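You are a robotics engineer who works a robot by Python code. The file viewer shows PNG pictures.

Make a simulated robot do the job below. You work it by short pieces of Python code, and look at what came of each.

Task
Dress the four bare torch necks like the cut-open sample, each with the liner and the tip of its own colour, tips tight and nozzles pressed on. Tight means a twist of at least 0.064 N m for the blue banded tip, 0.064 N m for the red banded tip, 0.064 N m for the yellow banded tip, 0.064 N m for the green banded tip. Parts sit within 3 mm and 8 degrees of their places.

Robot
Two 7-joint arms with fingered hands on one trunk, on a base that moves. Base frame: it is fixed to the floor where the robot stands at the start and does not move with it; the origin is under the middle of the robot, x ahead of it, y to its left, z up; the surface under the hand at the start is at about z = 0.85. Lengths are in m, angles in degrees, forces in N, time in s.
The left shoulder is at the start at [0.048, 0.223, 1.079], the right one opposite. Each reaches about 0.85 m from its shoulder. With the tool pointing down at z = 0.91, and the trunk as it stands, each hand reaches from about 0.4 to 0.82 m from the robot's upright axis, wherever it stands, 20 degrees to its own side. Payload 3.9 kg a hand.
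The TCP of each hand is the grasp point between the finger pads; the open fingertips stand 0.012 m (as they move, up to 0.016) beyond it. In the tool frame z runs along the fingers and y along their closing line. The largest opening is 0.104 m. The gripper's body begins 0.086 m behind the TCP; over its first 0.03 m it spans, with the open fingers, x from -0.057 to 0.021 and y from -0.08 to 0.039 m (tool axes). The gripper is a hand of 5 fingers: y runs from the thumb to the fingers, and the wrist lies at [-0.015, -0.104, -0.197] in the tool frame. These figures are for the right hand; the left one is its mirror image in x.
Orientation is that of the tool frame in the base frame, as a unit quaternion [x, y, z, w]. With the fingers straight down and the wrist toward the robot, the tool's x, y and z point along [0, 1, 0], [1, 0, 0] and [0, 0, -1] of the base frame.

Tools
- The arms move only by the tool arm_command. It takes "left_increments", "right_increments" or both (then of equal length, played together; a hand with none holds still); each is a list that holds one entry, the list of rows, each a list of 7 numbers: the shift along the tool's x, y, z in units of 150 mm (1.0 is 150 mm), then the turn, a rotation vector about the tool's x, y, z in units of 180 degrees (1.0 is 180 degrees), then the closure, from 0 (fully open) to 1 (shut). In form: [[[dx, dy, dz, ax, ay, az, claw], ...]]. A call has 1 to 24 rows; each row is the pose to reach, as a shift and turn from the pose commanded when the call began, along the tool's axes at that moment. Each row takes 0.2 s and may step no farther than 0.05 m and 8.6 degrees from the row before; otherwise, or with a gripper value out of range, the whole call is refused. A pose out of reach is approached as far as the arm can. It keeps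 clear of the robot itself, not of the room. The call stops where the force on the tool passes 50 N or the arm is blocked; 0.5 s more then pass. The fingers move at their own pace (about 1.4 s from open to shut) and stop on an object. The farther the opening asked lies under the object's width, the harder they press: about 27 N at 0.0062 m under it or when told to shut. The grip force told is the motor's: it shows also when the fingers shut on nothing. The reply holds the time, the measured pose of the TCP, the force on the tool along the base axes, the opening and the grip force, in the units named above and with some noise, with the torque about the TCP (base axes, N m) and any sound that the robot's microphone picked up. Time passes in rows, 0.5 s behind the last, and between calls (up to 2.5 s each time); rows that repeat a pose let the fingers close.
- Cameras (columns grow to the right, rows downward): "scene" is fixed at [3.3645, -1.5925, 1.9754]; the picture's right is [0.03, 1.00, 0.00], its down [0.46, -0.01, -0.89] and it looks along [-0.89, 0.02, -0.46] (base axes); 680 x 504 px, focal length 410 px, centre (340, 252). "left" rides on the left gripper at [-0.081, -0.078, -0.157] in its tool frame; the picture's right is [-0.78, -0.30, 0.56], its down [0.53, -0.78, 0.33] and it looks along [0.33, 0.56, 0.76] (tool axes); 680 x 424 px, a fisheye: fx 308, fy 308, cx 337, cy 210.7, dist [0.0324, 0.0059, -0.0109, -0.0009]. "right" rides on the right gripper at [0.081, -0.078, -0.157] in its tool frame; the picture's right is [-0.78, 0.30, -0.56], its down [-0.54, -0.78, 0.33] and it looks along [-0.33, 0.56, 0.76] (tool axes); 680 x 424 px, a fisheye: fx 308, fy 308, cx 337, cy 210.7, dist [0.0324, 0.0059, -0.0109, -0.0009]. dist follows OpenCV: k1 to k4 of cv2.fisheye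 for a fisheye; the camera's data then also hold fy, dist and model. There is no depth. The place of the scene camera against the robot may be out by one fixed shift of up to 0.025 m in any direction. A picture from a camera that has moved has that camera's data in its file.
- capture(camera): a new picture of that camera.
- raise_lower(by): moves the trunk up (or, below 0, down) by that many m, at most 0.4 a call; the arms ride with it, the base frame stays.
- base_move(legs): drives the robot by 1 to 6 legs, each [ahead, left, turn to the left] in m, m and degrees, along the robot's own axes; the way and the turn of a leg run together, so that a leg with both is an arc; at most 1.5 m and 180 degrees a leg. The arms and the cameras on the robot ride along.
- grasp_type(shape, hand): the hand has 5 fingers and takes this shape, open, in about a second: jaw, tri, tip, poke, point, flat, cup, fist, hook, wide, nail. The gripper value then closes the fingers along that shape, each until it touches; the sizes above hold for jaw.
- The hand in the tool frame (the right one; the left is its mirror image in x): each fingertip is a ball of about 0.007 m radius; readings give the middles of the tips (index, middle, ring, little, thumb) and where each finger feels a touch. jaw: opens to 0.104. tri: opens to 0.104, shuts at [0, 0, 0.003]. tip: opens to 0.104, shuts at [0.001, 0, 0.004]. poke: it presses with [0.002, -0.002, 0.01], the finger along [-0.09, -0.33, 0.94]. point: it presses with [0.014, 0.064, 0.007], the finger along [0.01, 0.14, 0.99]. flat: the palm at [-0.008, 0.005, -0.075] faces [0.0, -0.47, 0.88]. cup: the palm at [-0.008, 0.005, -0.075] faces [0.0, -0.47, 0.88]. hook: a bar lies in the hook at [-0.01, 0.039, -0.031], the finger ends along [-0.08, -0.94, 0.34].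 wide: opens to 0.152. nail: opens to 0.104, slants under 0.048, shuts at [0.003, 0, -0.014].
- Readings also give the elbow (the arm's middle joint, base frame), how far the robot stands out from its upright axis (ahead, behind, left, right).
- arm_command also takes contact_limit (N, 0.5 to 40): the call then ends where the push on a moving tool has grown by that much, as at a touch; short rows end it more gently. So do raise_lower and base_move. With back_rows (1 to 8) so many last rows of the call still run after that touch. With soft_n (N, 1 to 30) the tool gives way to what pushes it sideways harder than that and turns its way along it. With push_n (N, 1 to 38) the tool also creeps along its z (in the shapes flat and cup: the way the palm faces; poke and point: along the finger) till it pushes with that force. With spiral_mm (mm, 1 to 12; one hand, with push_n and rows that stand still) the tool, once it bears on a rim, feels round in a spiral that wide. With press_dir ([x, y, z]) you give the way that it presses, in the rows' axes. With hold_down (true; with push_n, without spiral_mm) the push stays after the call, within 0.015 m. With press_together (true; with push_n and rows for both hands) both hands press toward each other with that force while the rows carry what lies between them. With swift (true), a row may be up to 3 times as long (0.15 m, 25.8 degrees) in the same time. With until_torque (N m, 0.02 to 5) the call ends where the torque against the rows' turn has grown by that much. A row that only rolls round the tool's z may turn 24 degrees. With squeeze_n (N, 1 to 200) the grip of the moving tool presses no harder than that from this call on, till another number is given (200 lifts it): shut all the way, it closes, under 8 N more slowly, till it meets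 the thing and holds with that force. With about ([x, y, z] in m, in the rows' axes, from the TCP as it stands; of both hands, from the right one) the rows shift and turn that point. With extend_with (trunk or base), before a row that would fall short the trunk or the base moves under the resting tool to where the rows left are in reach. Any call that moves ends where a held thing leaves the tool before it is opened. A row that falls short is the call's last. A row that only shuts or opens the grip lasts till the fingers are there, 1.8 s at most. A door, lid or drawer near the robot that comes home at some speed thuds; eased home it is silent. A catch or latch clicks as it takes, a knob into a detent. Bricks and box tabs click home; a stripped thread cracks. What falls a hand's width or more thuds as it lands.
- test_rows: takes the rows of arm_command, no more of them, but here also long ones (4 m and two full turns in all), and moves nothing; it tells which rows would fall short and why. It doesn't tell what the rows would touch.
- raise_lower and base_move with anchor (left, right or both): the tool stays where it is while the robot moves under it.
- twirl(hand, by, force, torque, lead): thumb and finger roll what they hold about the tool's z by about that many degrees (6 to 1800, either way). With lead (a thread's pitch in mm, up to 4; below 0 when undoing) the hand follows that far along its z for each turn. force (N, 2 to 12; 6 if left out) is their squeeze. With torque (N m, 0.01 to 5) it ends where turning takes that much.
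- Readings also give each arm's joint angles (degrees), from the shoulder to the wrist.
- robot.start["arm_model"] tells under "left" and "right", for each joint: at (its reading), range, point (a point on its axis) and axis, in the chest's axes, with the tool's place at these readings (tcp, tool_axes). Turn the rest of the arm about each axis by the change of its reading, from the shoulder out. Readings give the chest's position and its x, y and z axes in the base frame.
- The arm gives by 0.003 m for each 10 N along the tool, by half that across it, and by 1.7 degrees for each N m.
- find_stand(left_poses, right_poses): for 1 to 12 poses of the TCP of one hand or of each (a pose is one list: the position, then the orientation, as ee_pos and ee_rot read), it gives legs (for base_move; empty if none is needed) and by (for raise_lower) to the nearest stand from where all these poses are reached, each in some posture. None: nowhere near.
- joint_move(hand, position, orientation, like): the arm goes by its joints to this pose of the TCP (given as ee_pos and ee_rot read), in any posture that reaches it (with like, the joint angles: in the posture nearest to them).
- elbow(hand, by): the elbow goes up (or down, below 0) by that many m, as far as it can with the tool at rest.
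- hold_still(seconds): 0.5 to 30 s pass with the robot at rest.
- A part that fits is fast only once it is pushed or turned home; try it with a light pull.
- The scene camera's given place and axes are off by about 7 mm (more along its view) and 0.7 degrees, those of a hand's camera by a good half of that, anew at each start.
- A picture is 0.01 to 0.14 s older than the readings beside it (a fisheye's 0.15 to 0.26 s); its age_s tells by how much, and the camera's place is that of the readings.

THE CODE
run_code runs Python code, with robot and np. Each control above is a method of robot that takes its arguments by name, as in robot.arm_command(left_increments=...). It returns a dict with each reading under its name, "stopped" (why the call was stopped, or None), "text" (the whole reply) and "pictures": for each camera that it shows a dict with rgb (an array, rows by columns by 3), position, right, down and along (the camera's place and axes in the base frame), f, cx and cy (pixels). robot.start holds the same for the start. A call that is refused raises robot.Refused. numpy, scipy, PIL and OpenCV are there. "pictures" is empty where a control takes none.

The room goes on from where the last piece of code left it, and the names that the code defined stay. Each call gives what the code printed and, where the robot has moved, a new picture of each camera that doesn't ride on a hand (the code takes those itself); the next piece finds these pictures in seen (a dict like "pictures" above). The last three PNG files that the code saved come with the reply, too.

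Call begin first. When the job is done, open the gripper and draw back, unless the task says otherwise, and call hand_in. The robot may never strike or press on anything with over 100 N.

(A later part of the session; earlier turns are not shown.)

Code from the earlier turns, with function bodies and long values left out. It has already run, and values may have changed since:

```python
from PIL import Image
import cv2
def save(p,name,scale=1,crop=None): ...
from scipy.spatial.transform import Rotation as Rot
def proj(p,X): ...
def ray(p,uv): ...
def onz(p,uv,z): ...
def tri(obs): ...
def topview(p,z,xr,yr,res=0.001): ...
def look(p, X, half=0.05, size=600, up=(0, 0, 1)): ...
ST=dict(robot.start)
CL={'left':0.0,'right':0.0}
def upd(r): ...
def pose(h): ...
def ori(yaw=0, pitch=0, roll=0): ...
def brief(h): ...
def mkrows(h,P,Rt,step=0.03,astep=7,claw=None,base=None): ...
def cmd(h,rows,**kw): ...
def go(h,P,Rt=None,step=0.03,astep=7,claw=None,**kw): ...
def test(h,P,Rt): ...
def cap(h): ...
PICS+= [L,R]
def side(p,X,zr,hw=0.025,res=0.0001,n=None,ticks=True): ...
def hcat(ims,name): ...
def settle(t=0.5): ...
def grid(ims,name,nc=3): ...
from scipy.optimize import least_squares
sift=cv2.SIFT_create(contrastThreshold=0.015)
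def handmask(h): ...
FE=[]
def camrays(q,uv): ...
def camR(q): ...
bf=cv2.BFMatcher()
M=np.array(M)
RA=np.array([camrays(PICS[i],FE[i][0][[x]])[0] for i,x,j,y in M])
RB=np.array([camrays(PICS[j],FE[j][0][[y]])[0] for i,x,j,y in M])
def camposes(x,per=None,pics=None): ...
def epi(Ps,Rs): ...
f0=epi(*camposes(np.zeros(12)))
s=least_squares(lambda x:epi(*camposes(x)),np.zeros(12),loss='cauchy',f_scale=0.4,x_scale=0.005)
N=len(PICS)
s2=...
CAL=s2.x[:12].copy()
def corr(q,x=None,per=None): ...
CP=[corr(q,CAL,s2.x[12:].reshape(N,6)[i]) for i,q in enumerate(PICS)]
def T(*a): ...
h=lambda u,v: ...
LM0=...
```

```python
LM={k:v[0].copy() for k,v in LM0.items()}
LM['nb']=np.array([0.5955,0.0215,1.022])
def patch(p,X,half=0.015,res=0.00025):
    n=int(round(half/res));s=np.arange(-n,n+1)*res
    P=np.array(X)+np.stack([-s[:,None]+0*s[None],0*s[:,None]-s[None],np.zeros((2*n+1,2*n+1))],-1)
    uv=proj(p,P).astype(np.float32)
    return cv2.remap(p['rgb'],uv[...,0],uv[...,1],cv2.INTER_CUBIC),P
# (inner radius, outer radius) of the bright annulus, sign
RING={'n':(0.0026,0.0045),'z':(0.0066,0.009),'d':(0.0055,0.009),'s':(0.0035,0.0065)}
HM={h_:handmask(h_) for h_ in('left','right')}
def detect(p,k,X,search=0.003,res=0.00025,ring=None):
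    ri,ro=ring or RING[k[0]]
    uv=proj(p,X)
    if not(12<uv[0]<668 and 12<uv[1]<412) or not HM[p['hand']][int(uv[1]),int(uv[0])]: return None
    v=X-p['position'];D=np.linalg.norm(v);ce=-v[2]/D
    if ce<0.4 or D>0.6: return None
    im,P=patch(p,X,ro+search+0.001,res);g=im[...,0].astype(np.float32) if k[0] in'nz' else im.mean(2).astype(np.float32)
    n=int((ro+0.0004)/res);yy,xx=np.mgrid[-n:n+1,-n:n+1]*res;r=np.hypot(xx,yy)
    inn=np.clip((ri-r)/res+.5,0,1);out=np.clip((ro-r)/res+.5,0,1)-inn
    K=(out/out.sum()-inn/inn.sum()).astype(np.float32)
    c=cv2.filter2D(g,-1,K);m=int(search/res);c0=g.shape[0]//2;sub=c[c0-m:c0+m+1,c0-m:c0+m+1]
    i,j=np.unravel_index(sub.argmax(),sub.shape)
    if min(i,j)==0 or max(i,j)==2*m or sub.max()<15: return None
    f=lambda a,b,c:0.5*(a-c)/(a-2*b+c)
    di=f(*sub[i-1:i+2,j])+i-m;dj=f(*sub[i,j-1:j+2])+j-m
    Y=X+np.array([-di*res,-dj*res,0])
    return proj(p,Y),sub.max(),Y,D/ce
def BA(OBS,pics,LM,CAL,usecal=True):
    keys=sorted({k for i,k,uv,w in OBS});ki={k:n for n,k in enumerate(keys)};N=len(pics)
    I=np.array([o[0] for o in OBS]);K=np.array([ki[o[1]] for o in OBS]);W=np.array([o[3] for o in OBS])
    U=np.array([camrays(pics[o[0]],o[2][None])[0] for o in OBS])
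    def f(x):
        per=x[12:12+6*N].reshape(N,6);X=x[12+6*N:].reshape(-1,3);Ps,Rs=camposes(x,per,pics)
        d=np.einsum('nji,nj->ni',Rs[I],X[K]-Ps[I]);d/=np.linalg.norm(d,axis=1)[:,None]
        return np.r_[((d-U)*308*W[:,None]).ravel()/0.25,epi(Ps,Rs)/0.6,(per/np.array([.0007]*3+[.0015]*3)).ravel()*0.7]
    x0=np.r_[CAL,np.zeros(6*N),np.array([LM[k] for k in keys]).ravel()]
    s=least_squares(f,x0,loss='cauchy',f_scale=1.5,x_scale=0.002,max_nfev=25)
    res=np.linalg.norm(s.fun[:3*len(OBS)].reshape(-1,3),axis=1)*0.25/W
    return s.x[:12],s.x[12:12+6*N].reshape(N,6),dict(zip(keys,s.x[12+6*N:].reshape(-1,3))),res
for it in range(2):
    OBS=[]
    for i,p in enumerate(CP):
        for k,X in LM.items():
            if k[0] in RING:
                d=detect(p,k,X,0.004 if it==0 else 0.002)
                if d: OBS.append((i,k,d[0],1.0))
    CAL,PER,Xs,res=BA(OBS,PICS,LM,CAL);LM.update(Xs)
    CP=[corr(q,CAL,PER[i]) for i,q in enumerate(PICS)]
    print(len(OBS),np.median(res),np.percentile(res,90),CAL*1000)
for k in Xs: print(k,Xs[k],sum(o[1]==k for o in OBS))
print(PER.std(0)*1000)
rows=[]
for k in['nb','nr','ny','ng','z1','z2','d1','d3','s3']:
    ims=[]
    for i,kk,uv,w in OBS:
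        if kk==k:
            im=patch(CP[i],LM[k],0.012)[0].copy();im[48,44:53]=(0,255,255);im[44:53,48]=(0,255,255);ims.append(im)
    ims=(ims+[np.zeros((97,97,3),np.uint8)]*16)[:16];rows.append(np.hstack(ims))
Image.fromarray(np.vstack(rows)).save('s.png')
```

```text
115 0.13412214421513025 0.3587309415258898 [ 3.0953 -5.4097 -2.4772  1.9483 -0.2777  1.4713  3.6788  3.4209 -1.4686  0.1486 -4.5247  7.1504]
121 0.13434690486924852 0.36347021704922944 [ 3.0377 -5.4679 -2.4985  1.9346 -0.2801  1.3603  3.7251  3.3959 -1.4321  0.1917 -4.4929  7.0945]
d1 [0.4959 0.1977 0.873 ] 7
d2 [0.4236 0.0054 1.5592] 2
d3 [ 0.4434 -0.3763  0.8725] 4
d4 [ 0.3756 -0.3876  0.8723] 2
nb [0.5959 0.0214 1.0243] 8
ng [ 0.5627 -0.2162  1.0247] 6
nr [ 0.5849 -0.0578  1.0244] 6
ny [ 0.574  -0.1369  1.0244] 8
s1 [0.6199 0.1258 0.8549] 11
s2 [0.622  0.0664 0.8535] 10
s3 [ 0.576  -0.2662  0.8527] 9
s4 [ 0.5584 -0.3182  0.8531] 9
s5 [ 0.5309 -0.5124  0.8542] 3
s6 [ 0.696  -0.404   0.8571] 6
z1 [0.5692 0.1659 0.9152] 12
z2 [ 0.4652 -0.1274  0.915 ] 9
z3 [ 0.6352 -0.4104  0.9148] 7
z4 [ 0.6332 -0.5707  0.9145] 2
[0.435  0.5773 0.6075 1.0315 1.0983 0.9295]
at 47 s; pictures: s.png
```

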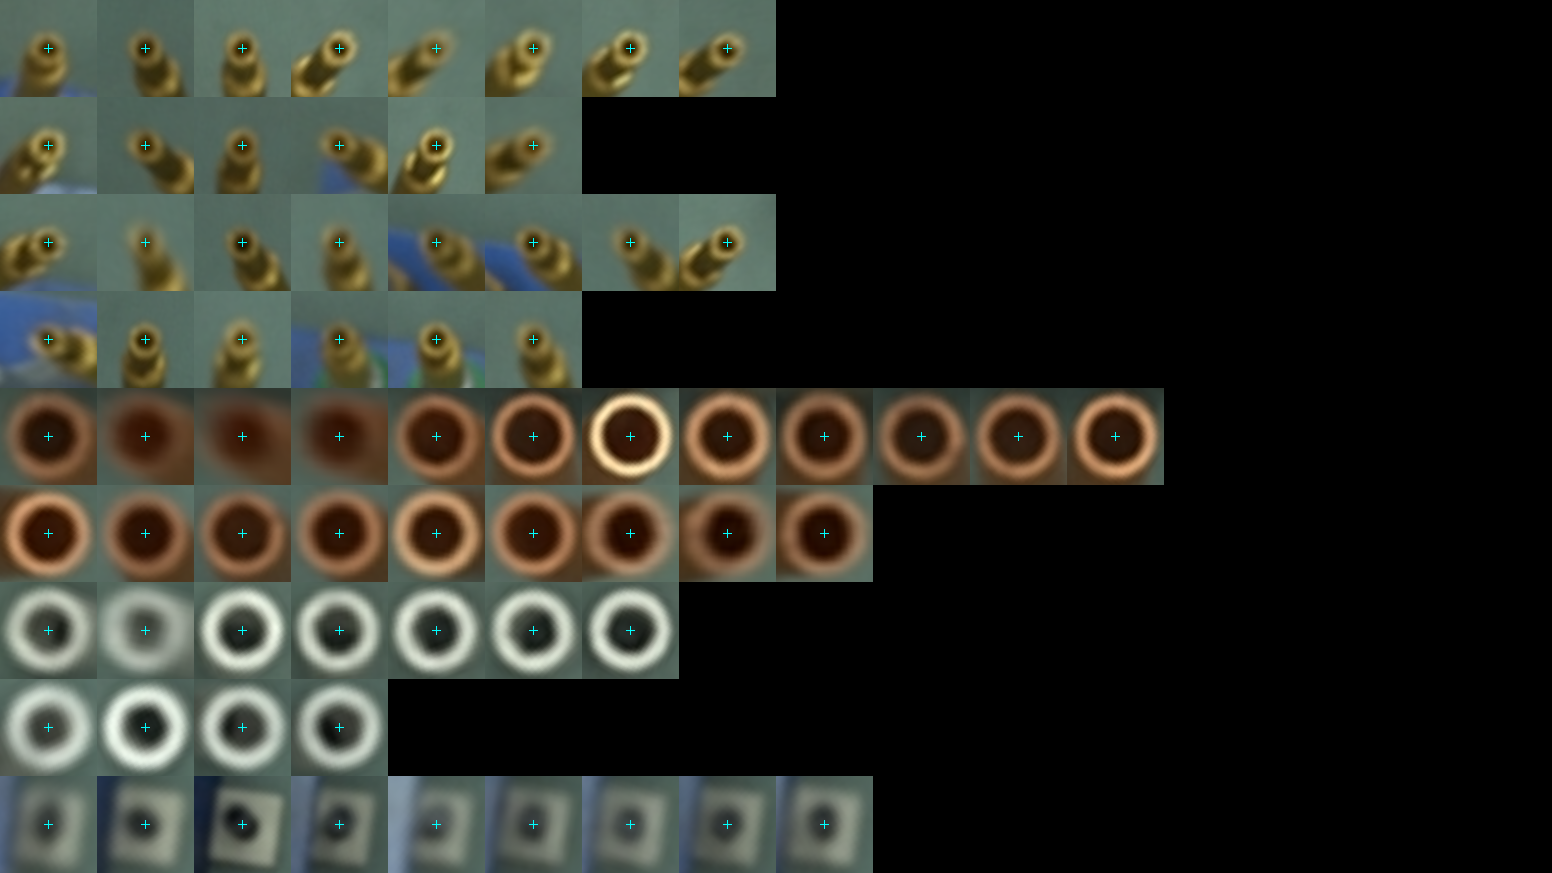

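```python
LM['d2']=onz(CP[20],(1105-680,1640-1272),0.8728);print(LM['d2'])
# true mounts in the tool frame
MOUNT={}
for h_ in('left','right'):
    idx=[i for i,q in enumerate(PICS) if q['hand']==h_]
    ps=np.array([PICS[i]['tcp'][1].inv().apply(PICS[i]['position']-PICS[i]['tcp'][0]) for i in idx])
    rs=Rot.from_matrix([PICS[i]['tcp'][1].inv().as_matrix()@camR(PICS[i]) for i in idx])
    print(h_,'nominal',ps.mean(0),ps.std(0)*1000,(rs*rs.mean().inv()).as_rotvec().std(0)*1000)
    ps=np.array([PICS[i]['tcp'][1].inv().apply(CP[i]['position']-PICS[i]['tcp'][0]) for i in idx])
    rs=Rot.from_matrix([PICS[i]['tcp'][1].inv().as_matrix()@camR(CP[i]) for i in idx])
    print(h_,'fit',ps.mean(0),ps.std(0)*1000,(rs*rs.mean().inv()).as_rotvec().std(0)*1000)
    MOUNT[h_]=(ps.mean(0),rs.mean())
go('left',(0.62,0.15,1.07),ori(0,30))
go('left',(0.67,0.13,1.0),ori(0,40),step=0.02);settle();brief('left')
q=cap('left');p=corr(q);save(p,'l.png',2)
a=side(p,LM['nb'],(0.95,1.04))
go('left',(0.68,0.26,0.995),ori(0,35),step=0.02);settle();brief('left')
q=cap('left');p=corr(q);save(p,'r.png',2)
hcat([a]+[side(p,LM[k],(0.85,0.94),hw=0.012) for k in('ly','lb','lg')],'s.png')
```

```text
[0.4965 0.3391 0.8728]
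left nominal [-0.0818 -0.0772 -0.158 ] [1.0605 0.7736 0.6627] [1.1474 1.7284 1.4884]
left fit [-0.0879 -0.0753 -0.1601] [0.9396 0.6908 0.781 ] [1.0224 1.233  1.638 ]
right nominal [ 0.0823 -0.0776 -0.1563] [0.7088 0.6363 0.7515] [1.7001 1.479  1.1074]
right fit [ 0.0781 -0.0799 -0.1584] [0.6106 0.4496 0.6492] [1.1049 1.1115 1.2278]
left t 51.4 p [0.6697 0.1278 0.9992] F [-0.5, -0.5, -0.2] T [-0.03, -0.02, -0.02] w 0.1037 g 0.0 stop None
left t 54.6 p [0.6796 0.2603 0.9955] F [0.0, 0.1, -0.2] T [0.03, 0.0, 0.0] w 0.1037 g 0.0 stop None
at 55 s; pictures: scene, l.png, r.png, s.png
```

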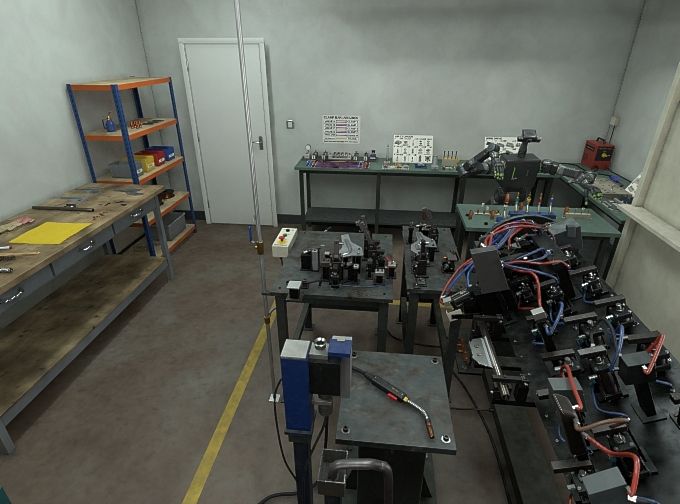

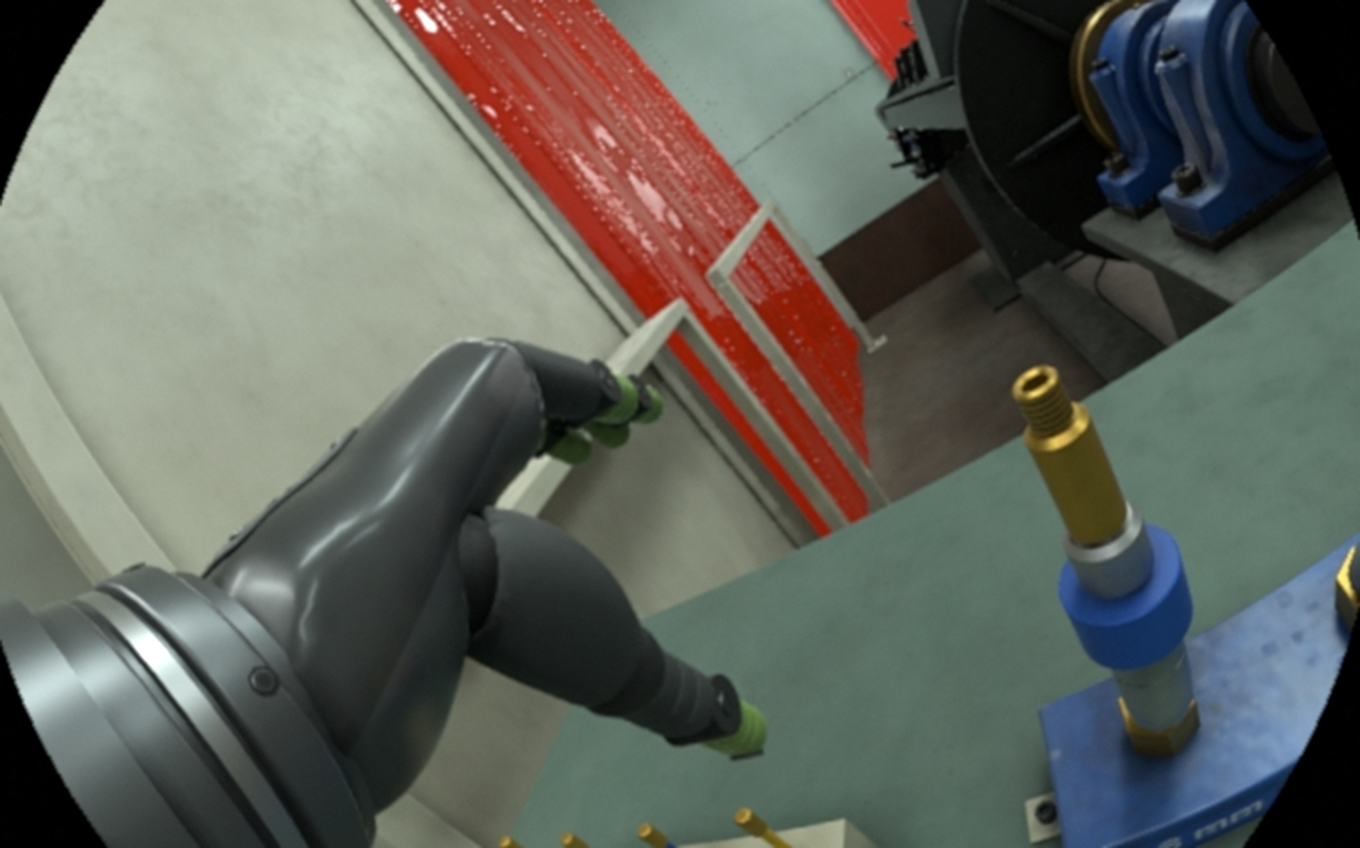

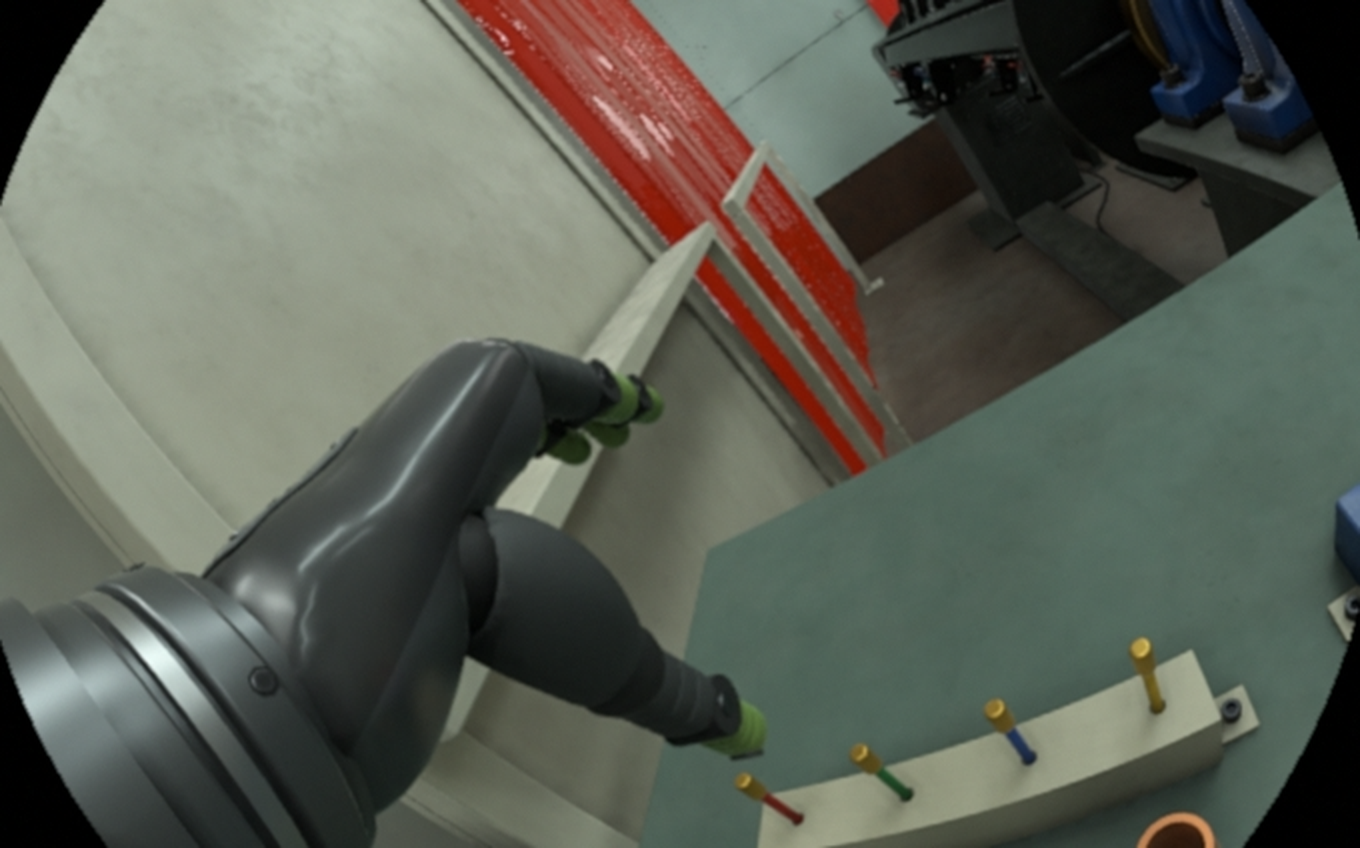

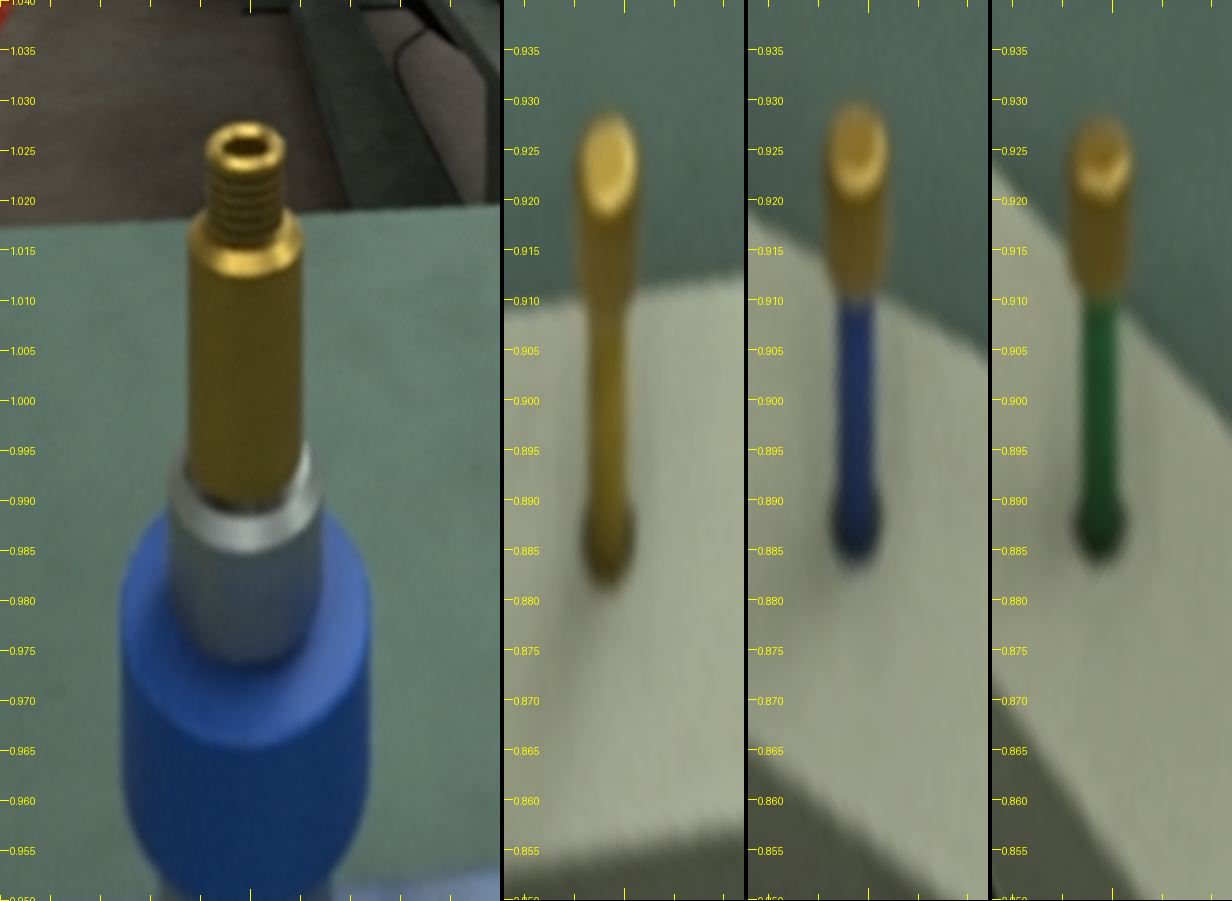

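```python
go('left',(0.60,0.20,1.05),ori(-20,0))
for k in('nb','ng'):
    for yaw in(0,-20,-45,-60):
        print('L',k,yaw,test('left',LM[k]+[0,0,0.085],ori(yaw,0))[:200].split('\n')[0])
        print('R',k,-yaw,test('right',LM[k]+[0,0,0.085],ori(-yaw,0))[:200].split('\n')[0])
r=upd(robot.grasp_type(shape='tip',hand='left'));print(r['left_fingertips'],r['left_width'])
ims=[]
for c in(0.5,0.7,0.8,0.9,1.0):
    r=cmd('left',[[0,0,0,0,0,0,c]]*2,squeeze_n=10);print(c,r['left_width'],r['left_finger_force'],r['left_fingertips']);
    q=robot.capture(camera='left')['pictures']['left'];ims.append(q['rgb'][150:400,250:500])
print(r['text'])
hcat([cv2.resize(i,None,fx=1.5,fy=1.5,interpolation=cv2.INTER_CUBIC) for i in ims[1:]],'l.png')
save(q,'r.png',2)
```

```text
L nb 0 every row is in reach
R nb 0 every row is in reach
L nb -20 every row is in reach
R nb 20 every row is in reach
L nb -45 every row is in reach
R nb 45 every row is in reach
L nb -60 every row is in reach
R nb 60 every row is in reach
L ng 0 left hand would fall short: row 9 (row 9: the arm would meet the robot's body; short by 0.044 m and 2.0 degrees; no clear posture reaches the last pose from here; it does with the base 0.0 m ahead and
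R ng 0 every row is in reach
L ng -20 left hand would fall short: row 9 (row 9: the arm would meet the robot's body; short by 0.018 m and 0.0 degrees; the last pose is in reach with the trunk moved by 0.1 m; with extend_with the robot loo
R ng 20 every row is in reach
L ng -45 left hand would fall short: row 9 (row 9: the arm would meet the robot's body; short by 0.003 m and 0.0 degrees; the last pose is in reach with the trunk moved by 0.05 m; with extend_with the robot lo
R ng 45 every row is in reach
L ng -60 left hand would fall short: row 9 (row 9: the arm would meet the robot's body; short by 0.011 m and 1.0 degrees; the last pose is in reach with the trunk moved by 0.05 m; with extend_with the robot lo
R ng 60 every row is in reach
[[-0.0003, 0.0587, 0.0034], [0.0084, -0.0037, -0.0422], [0.0247, -0.0062, -0.0513], [0.0362, -0.0086, -0.0543], [0.0004, -0.059, 0.0024]] 0.0986
0.5 0.0526 0.0 [[-0.0004, 0.0337, 0.0039], [0.0086, -0.0036, -0.0469], [0.025, -0.0071, -0.0557], [0.0365, -0.0076, -0.0625], [0.0002, -0.0342, 0.0037]]
0.7 0.0324 0.2 [[-0.0001, 0.0224, 0.0041], [0.0089, -0.0046, -0.0478], [0.025, -0.0071, -0.0557], [0.0358, -0.0081, -0.0611], [0.0004, -0.0223, 0.0029]]
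0.8 0.018 0.0 [[-0.0012, 0.0175, 0.0036], [0.0089, -0.0046, -0.0478], [0.025, -0.0071, -0.0557], [0.0378, -0.0087, -0.0613], [-0.0001, -0.0174, 0.0033]]
0.9 0.0095 0.0 [[-0.0008, 0.0121, 0.0042], [0.0089, -0.0046, -0.0478], [0.025, -0.0071, -0.0557], [0.0371, -0.008, -0.0622], [-0.0001, -0.0127, 0.0032]]
1.0 0.0 9.9 [[-0.0024, 0.0019, 0.0043], [0.0082, -0.0044, -0.0496], [0.0244, -0.0069, -0.0573], [0.0364, -0.0081, -0.0644], [-0.0004, -0.0069, 0.003]]
time: 64.1
left_ee_pos: [0.6006, 0.199, 1.0491]
left_ee_rot: [0.817, 0.576, -0.004, 0.001]
left_ft_force: [0.2, 0.0, 0.7]
left_mean force: [0.0, 0.06, 0.12]
left_wrist_torque: [0.02, -0.01, -0.05]
left_width: 0.0
left_finger_force: 9.9
left_shape: tip
left_fingertips: [[-0.0024, 0.0019, 0.0043], [0.0082, -0.0044, -0.0496], [0.0244, -0.0069, -0.0573], [0.0364, -0.0081, -0.0644], [-0.0004, -0.0069, 0.003]]
left_joint angles: [107.1, 42.9, -72.9, 85.7, 80.7, -80.0, 23.7]
left_elbow: [0.2954, 0.4302, 1.1274]
right_ee_pos: [0.5008, -0.3591, 1.1203]
right_ee_rot: [0.703, 0.707, 0.056, 0.061]
right_ft_force: [0.4, 0.1, 0.4]
right_mean force: [0.16, 0.09, -0.01]
right_wrist_torque: [0.0, -0.01, 0.01]
right_width: 0.1038
right_finger_force: 0.1
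right_shape: jaw
right_fingertips: [[0.0065, 0.0588, 0.0031], [-0.0103, 0.0587, 0.0043], [-0.0274, 0.0589, -0.0003], [-0.0432, 0.0566, -0.0186], [-0.0002, -0.0591, 0.0023]]
right_joint angles: [97.1, 65.3, -44.4, 105.5, 73.0, -95.8, 31.3]
right_elbow: [0.1985, -0.5136, 1.0858]
left joints allow a turn about the tool's z of: [90.0, -130.0]
trunk travel left (down, up): [-0.2, 0.191]
robot x, y, heading: [-0.0, 0.0014, -0.1]
stands out: [0.649, 0.415, 0.507, 0.592]
chest position: [0.0109, -0.001, 1.082]
chest axes: [[0.9908, 0.0001, -0.1354], [0.0, 1.0, 0.0006], [0.1354, -0.0006, 0.9908]]
at 64 s; pictures: scene, l.png, r.png
```

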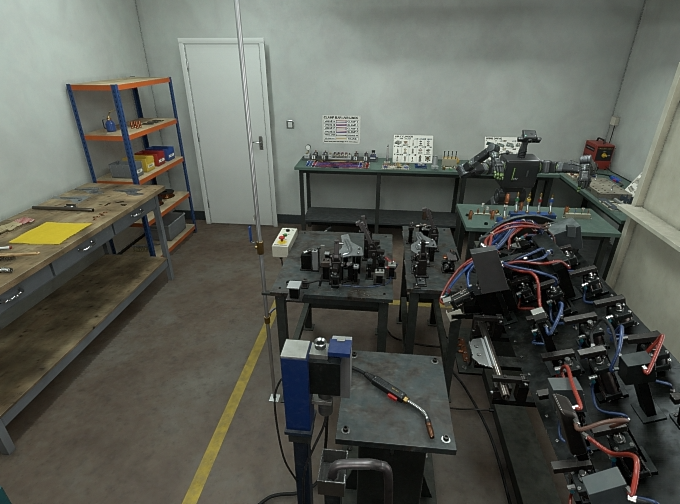

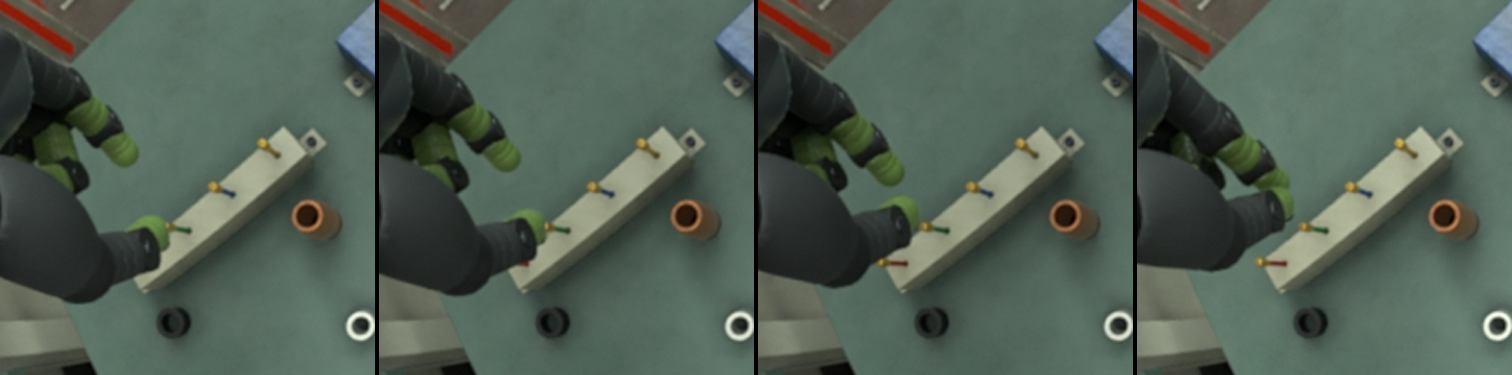

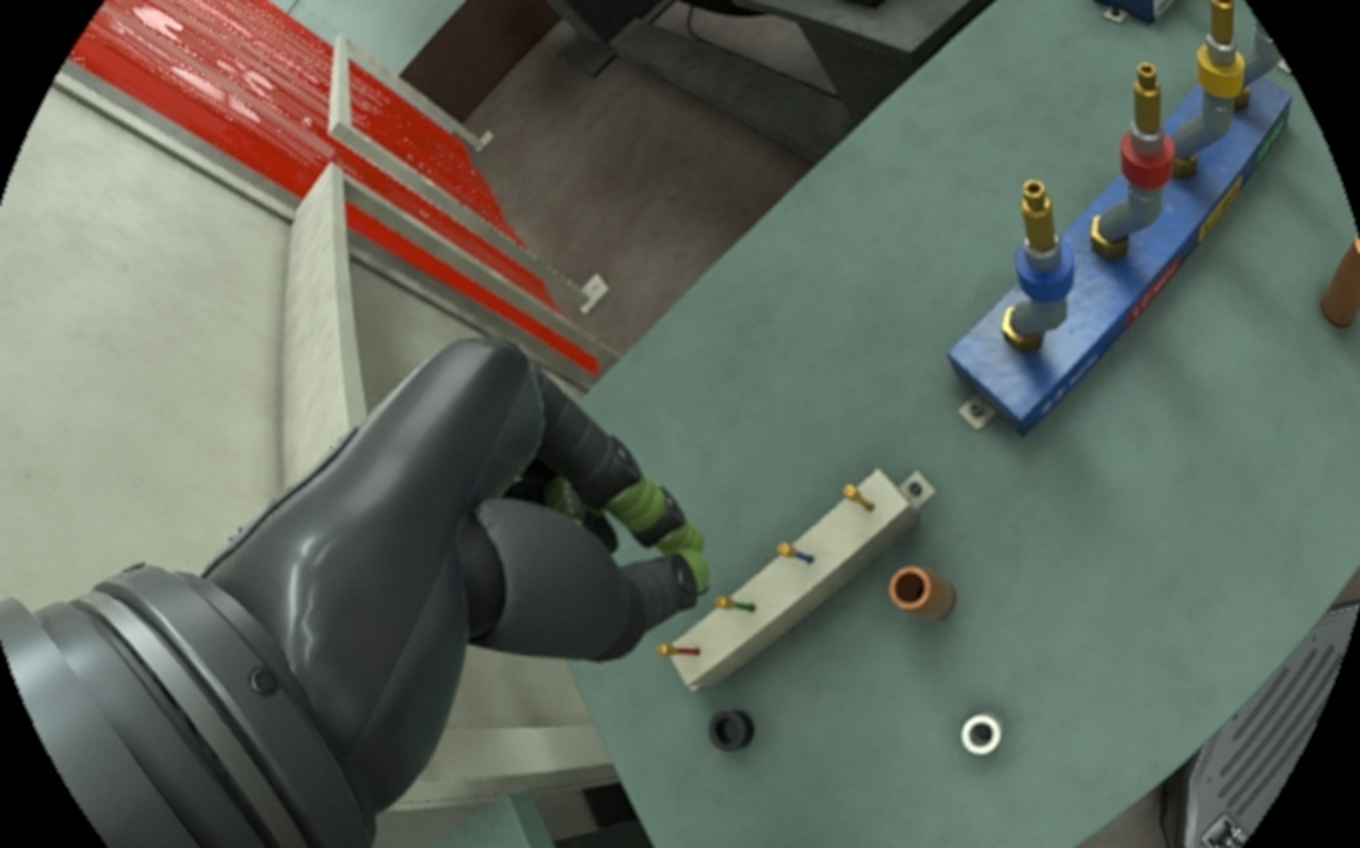

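```python
FIX=['nb','nr','ny','ng','z1','z2','z3','z4','d1','d3','d4','s1','s2','s3','s4','s5','s6']
def fromtcp(q):
    t,Rq=q['tcp'];m,Rm=MOUNT[q['hand']];o=dict(q);o['position']=t+Rq.apply(m);o['right'],o['down'],o['along']=(Rq*Rm).as_matrix().T;return o
def setpose(q,P,Rm):
    o=dict(q);o['position']=P;o['right'],o['down'],o['along']=Rm.T
    m,Rmm=MOUNT[q['hand']];Rt=Rot.from_matrix(Rm)*Rmm.inv();o['T']=(P-Rt.apply(m),Rt);return o
def loc(q,verbose=True,keys=None):
    a=corr(q);b=fromtcp(q)
    P0=(a['position']+b['position'])/2;R0=Rot.from_matrix([camR(a),camR(b)]).mean().as_matrix()
    p=setpose(q,P0,R0);obs=[]
    for k in (keys or FIX):
        d=detect(p,k,LM[k],0.003)
        if d: obs.append((k,d[0]))
    if obs:
        U=camrays(q,np.array([o[1] for o in obs]));X=np.array([LM[o[0]] for o in obs]);W=np.array([0.5 if o[0][0]=='s' else 1 for o in obs])
        def f(x):
            Rm=Rot.from_rotvec(x[3:]).as_matrix()@R0;d=(X-P0-x[:3])@Rm;d/=np.linalg.norm(d,axis=1)[:,None]
            return np.r_[((d-U)*W[:,None]).ravel()*308/0.25,x/np.array([.0005]*3+[.0012]*3)]
        s=least_squares(f,np.zeros(6),loss='soft_l1',f_scale=1.5,x_scale=0.001)
        p=setpose(q,P0+s.x[:3],Rot.from_rotvec(s.x[3:]).as_matrix()@R0)
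        if verbose: print(' loc',q['hand'],[o[0] for o in obs],'corr',np.round(s.x*1000,1),'res',np.round(np.linalg.norm(s.fun[:-6].reshape(-1,3),axis=1)*.25/W,1).max())
    return p
def see(h_,verbose=False): return loc(cap(h_),verbose)
pl=see('left',True);print(pl['T'][0],pose('left')[0])
views=[CP[14],CP[15],CP[16],CP[19],CP[20],CP[7],CP[8],CP[18],loc(PICS[22]),pl]
def headc(p,X,rad=0.008):
    v=look(p,X,rad,64);im=v['rgb'].astype(float)
    s=(im[...,0]+im[...,1]-2*im[...,2])/(im.sum(2)+1)
    s=np.clip((s-0.15)/0.15,0,1)*(im[...,0]>im[...,1]*1.05)*(im[...,1]>im[...,0]*0.6)
    yy,xx=np.mgrid[:64,:64];s*=np.hypot(xx-32,yy-32)<30
    return v,np.array([(s*xx).sum(),(s*yy).sum()])/(s.sum()+1e-9),s
rows=[]
for k in('ly','lb','lg','lr'):
    X=LM[k]-[0,0,0.004]
    for it in range(2):
        ob=[];ims=[]
        for p in views:
            uv=proj(p,X)
            if not(8<uv[0]<672 and 8<uv[1]<416) or (p is not pl and not HM[p['hand']][int(uv[1]),int(uv[0])]): continue
            v,c,s=headc(p,X);ob.append((v,c));im=v['rgb'].copy();im[32,28:37]=(0,255,255);im[28:37,32]=(0,255,255);ims.append(cv2.resize(im,None,fx=2,fy=2))
        X,e=tri(ob)
    print(k,X,np.abs(e).max()*0.25);LM[k+'c']=X
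    rows.append(np.hstack((ims+[np.zeros((128,128,3),np.uint8)]*10)[:10]))
Image.fromarray(np.vstack(rows)).save('s.png')
def toolpt(p,x): return p['T'][0]+p['T'][1].apply(x)
im=cv2.resize(pl['rgb'],None,fx=6,fy=6,interpolation=cv2.INTER_CUBIC)
for t in(ST['left_fingertips'][0],ST['left_fingertips'][4]):
    X=toolpt(pl,t);uv=(proj(pl,X)+.5)*6-.5;cv2.circle(im,tuple(int(a) for a in uv),int(6*308*0.007/np.linalg.norm(X-pl['position'])),(255,0,0),1)
Image.fromarray(im[1400:2000,1800:2400]).save('l.png')
```

```text
loc left ['nb', 'nr', 'z1', 'd1', 's1', 's2'] corr [-0.1  0.3  0.2  0.4  0.1  0.1] res 0.4
[0.6004 0.1999 1.0492] [0.6006 0.199  1.0491]
 loc left ['s1'] corr [-0.4 -0.3 -0.1 -0.4  0.5 -0.3] res 0.4
ly [0.6234 0.1513 0.9156] 1.1
lb [0.6297 0.1955 0.918 ] 0.35
lg [0.6356 0.2397 0.9184] 0.35
lr [0.6417 0.2838 0.9163] 0.775
at 66 s; pictures: s.png, l.png
```

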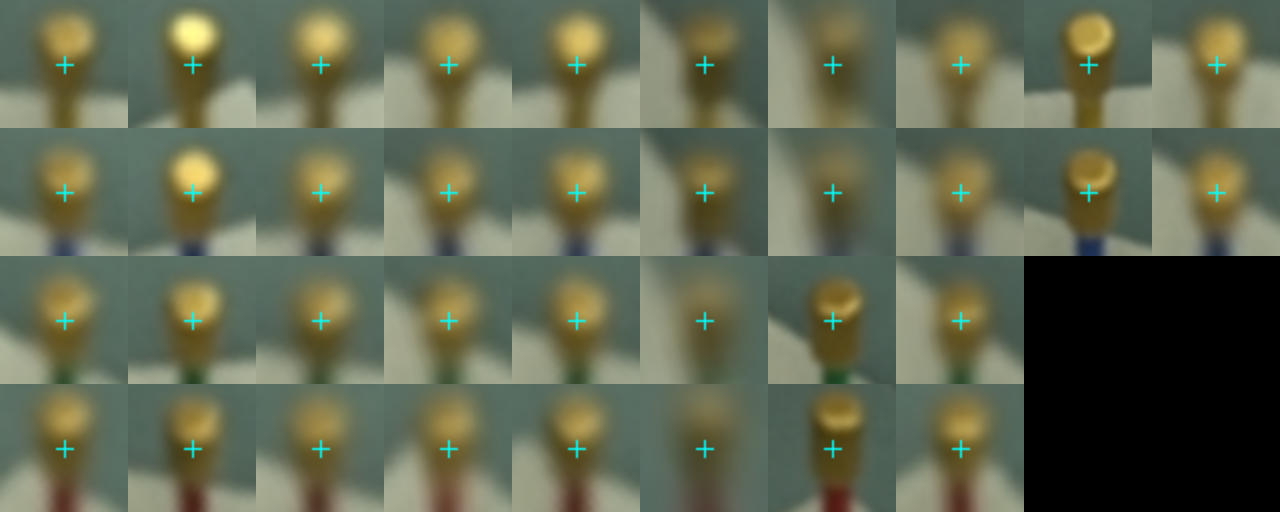

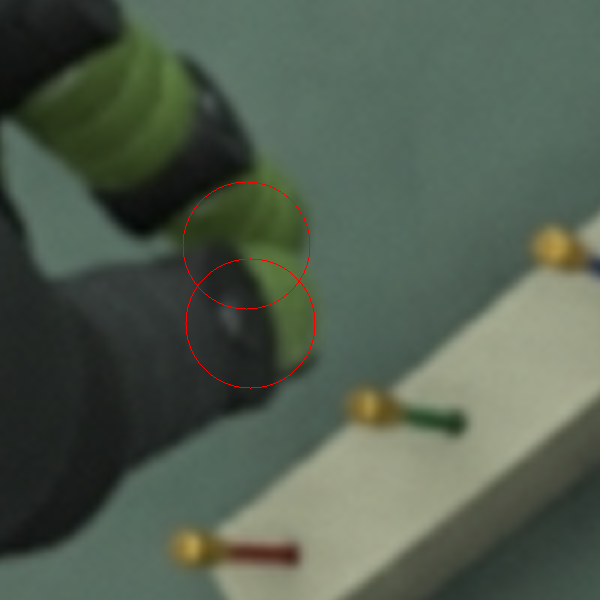

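```python
def rel(h_,d=(0,0,0),rv=(0,0,0),n=None,claw=None,step=0.01,astep=5,hold=0,**kw):
    # base-frame shift d and turn rv (deg), relative to the commanded pose
    R_=pose(h_)[1];dt=R_.inv().apply(np.array(d,float));rt=R_.inv().apply(np.radians(np.array(rv,float)))
    n=n or int(max(1,np.ceil(np.linalg.norm(dt)/step),np.ceil(np.linalg.norm(rv)/astep)));c=CL[h_] if claw is None else claw
    rows=[[*map(float,dt*i/n/0.15),*map(float,rt*i/n/np.pi),float(c)] for i in range(1,n+1)];rows+=[rows[-1]]*hold
    return cmd(h_,rows,**kw)
def servo(h_,P,Rt,tol=0.0003,n=4,verbose=True):
    for i in range(n+1):
        p=see(h_);e=np.array(P)-p['T'][0];a=np.degrees((Rt*p['T'][1].inv()).as_rotvec())
        if verbose: print(' servo',np.round(e*1000,2),np.round(a,2))
        if (np.linalg.norm(e[:2])<tol and abs(e[2])<2*tol and np.linalg.norm(a)<0.4) or i==n: return p
        rel(h_,e,a,hold=1)
def grip(h_,c,**kw): return cmd(h_,[[0,0,0,0,0,0,float(c)]]*2,**kw)
grip('left',0.75)
r=upd(robot.raise_lower(by=0.07));brief('left');brief('right');print(r['chest position'],r['chest axes'])
OL=ori(-35,0)
print(test('left',LM['ng']+[0,0,0.085],OL)[:200].split('\n')[0])
print(test('left',LM['lrc'],OL)[:200].split('\n')[0])
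go('left',LM['lbc']+[0,0,0.035],OL);brief('left')
p=servo('left',LM['lbc']+[0,0,0.025],OL)
save(p,'l.png',2);print(ST['left_fingertips'],ST['left_joint angles'])
```

```text
left t 71.1 p [0.6013 0.1986 1.1188] F [-0.8, -0.2, 0.7] T [0.03, 0.01, 0.04] w 0.0271 g 0.1 stop None
right t 71.1 p [ 0.5023 -0.3615  1.1905] F [-0.4, 0.0, 0.2] T [-0.02, -0.05, -0.02] w 0.1038 g 0.0 stop None
[-0.0131, -0.0009, 1.1562] [[0.9984, 0.0001, -0.0558], [0.0, 1.0, 0.0007], [0.0558, -0.0007, 0.9984]]
every row is in reach
every row is in reach
left t 72.8 p [0.6265 0.1956 0.956 ] F [-0.5, -0.1, -0.4] T [0.02, -0.01, -0.03] w 0.0271 g 0.0 stop None
 servo [  2.23   0.01 -14.12] [-0.22 -0.24  0.05]
 servo [0.   1.57 1.44] [-0.17 -0.23 -0.03]
 servo [-0.22 -0.13  0.19] [ 0.28  0.16 -0.07]
[[0.0, 0.0203, 0.0039], [0.0091, -0.0043, -0.0481], [0.0247, -0.0075, -0.0565], [0.036, -0.0076, -0.062], [-0.0005, -0.0216, 0.0034]] [67.9, 32.8, -46.5, 74.1, 64.8, -72.8, -7.1]
at 74 s; pictures: scene, l.png
```

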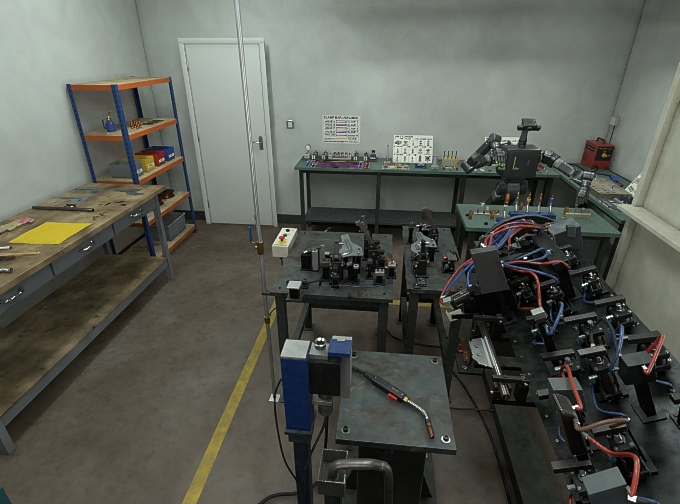

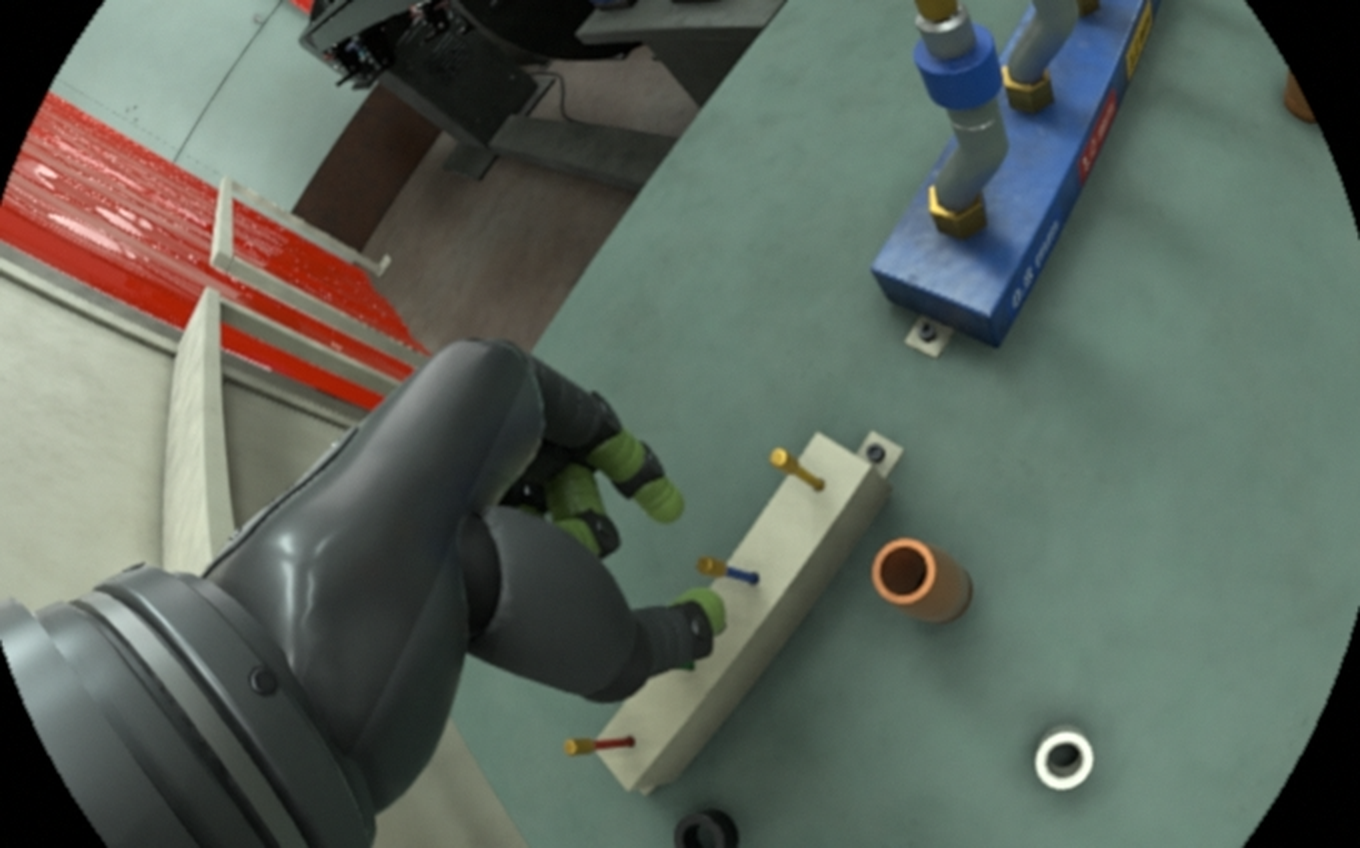

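```python
def zoom(p,X,half=0.025,size=500): return look(p,X,half,size)
G=LM['lbc']+[0,0,0.0035]-OL.apply([-0.0005,-0.0005,0])
rel('left',G-p['T'][0],hold=1,claw=0.82,step=0.007)
p=servo('left',G,OL,n=2)
a=zoom(p,LM['lbc']);print(ST['left_fingertips'],ST['left_width'])
grip('left',0.89);p=see('left');b=zoom(p,LM['lbc']);print(ST['left_fingertips'],ST['left_width'],p['T'][0]-G)
hcat([a,b],'l.png')
```

```text
servo [ 0.5  -0.66  0.37] [ 0.35  0.06 -0.06]
 servo [-0.22 -0.68  0.1 ] [-0.11  0.13  0.34]
 servo [-1.14 -0.83 -0.01] [-0.26 -0.03  0.07]
[[-0.0003, 0.0161, 0.004], [0.0088, -0.0034, -0.0471], [0.0246, -0.0074, -0.0554], [0.0356, -0.0083, -0.0616], [-0.0002, -0.0166, 0.0034]] 0.0188
[[-0.0022, 0.0076, 0.0032], [0.008, -0.0029, -0.0528], [0.0247, -0.0064, -0.0612], [0.0357, -0.0089, -0.066], [0.0001, -0.0096, 0.002]] 0.0109 [ 0.0012  0.     -0.0001]
at 78 s; pictures: scene, l.png
```

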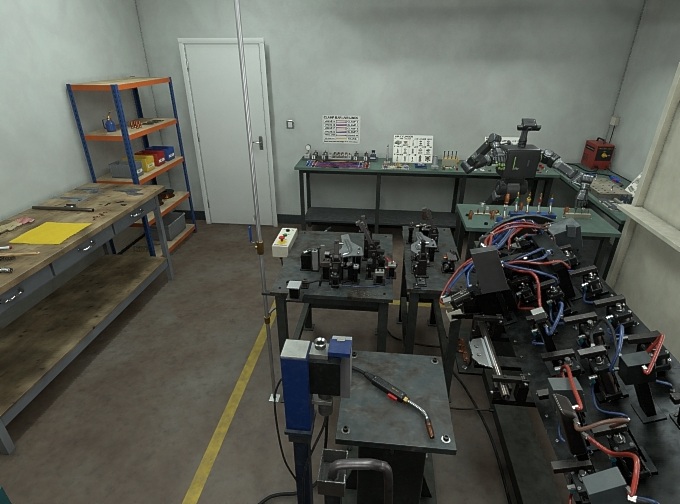

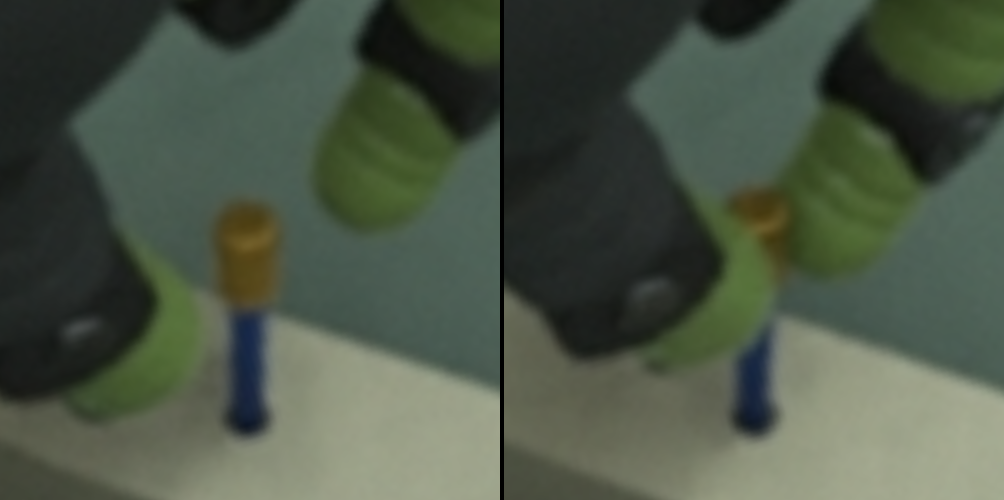

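```python
def lines(r,h_): print('\n'.join(l for l in r['text'].split('\n') if not l.startswith('right' if h_=='left' else 'left') and not l.startswith(('chest','stands','trunk','robot x'))))
r=settle();lines(r,'left')
p=see('left',True);a=zoom(p,LM['lbc'])
r=grip('left',1.0,squeeze_n=7);lines(r,'left')
p=see('left',True);b=zoom(p,LM['lbc']);print(p['T'][0]-G)
hcat([a,b],'l.png')
```

```text
time: 78.4
left_ee_pos: [0.6322, 0.196, 0.9211]
left_ee_rot: [0.887, 0.461, 0.001, -0.002]
left_ft_force: [0.4, 0.3, 0.8]
left_mean force: [-0.03, -0.08, 0.01]
left_wrist_torque: [-0.01, 0.03, -0.02]
left_width: 0.012
left_finger_force: 2.6
left_shape: tip
left_fingertips: [[-0.0014, 0.0104, 0.0027], [0.008, -0.0032, -0.0544], [0.0252, -0.0063, -0.0623], [0.0363, -0.0072, -0.0672], [0.0008, -0.0112, 0.0019]]
left_joint angles: [66.2, 32.4, -47.0, 73.2, 63.7, -70.9, -7.9]
left_elbow: [0.2846, 0.3884, 1.0374]
 loc left ['z1', 'd1', 's1', 's2'] corr [-0.3 -0.4  0.6 -0.7  0.4  0.2] res 0.3
time: 79.7
left_ee_pos: [0.6321, 0.1958, 0.9211]
left_ee_rot: [0.887, 0.461, 0.001, -0.002]
left_ft_force: [-0.2, -0.3, 0.0]
left_mean force: [-0.17, -0.05, -0.04]
left_wrist_torque: [0.03, -0.01, 0.0]
left_width: 0.0056
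left_finger_force: 3.4
left_shape: tip
left_fingertips: [[-0.0017, 0.0067, 0.0044], [0.0084, -0.0033, -0.0564], [0.0252, -0.0064, -0.0626], [0.0358, -0.0084, -0.0672], [0.0001, -0.0099, 0.0018]]
left_touch: [[0.0011, 0.0034, 0.0038], -, -, -, [0.0009, -0.0043, 0.0036]]
left_joint angles: [66.1, 32.4, -47.0, 73.2, 63.7, -70.9, -7.9]
left_elbow: [0.2846, 0.3884, 1.0374]
left joints allow a turn about the tool's z of: [50.0, -130.0]
 loc left ['z1', 'd1', 's1', 's2'] corr [-0.3 -0.3  0.5 -0.5  0.4  0.2] res 0.4
[ 0.0011 -0.0001 -0.0002]
at 80 s; pictures: scene, l.png
```

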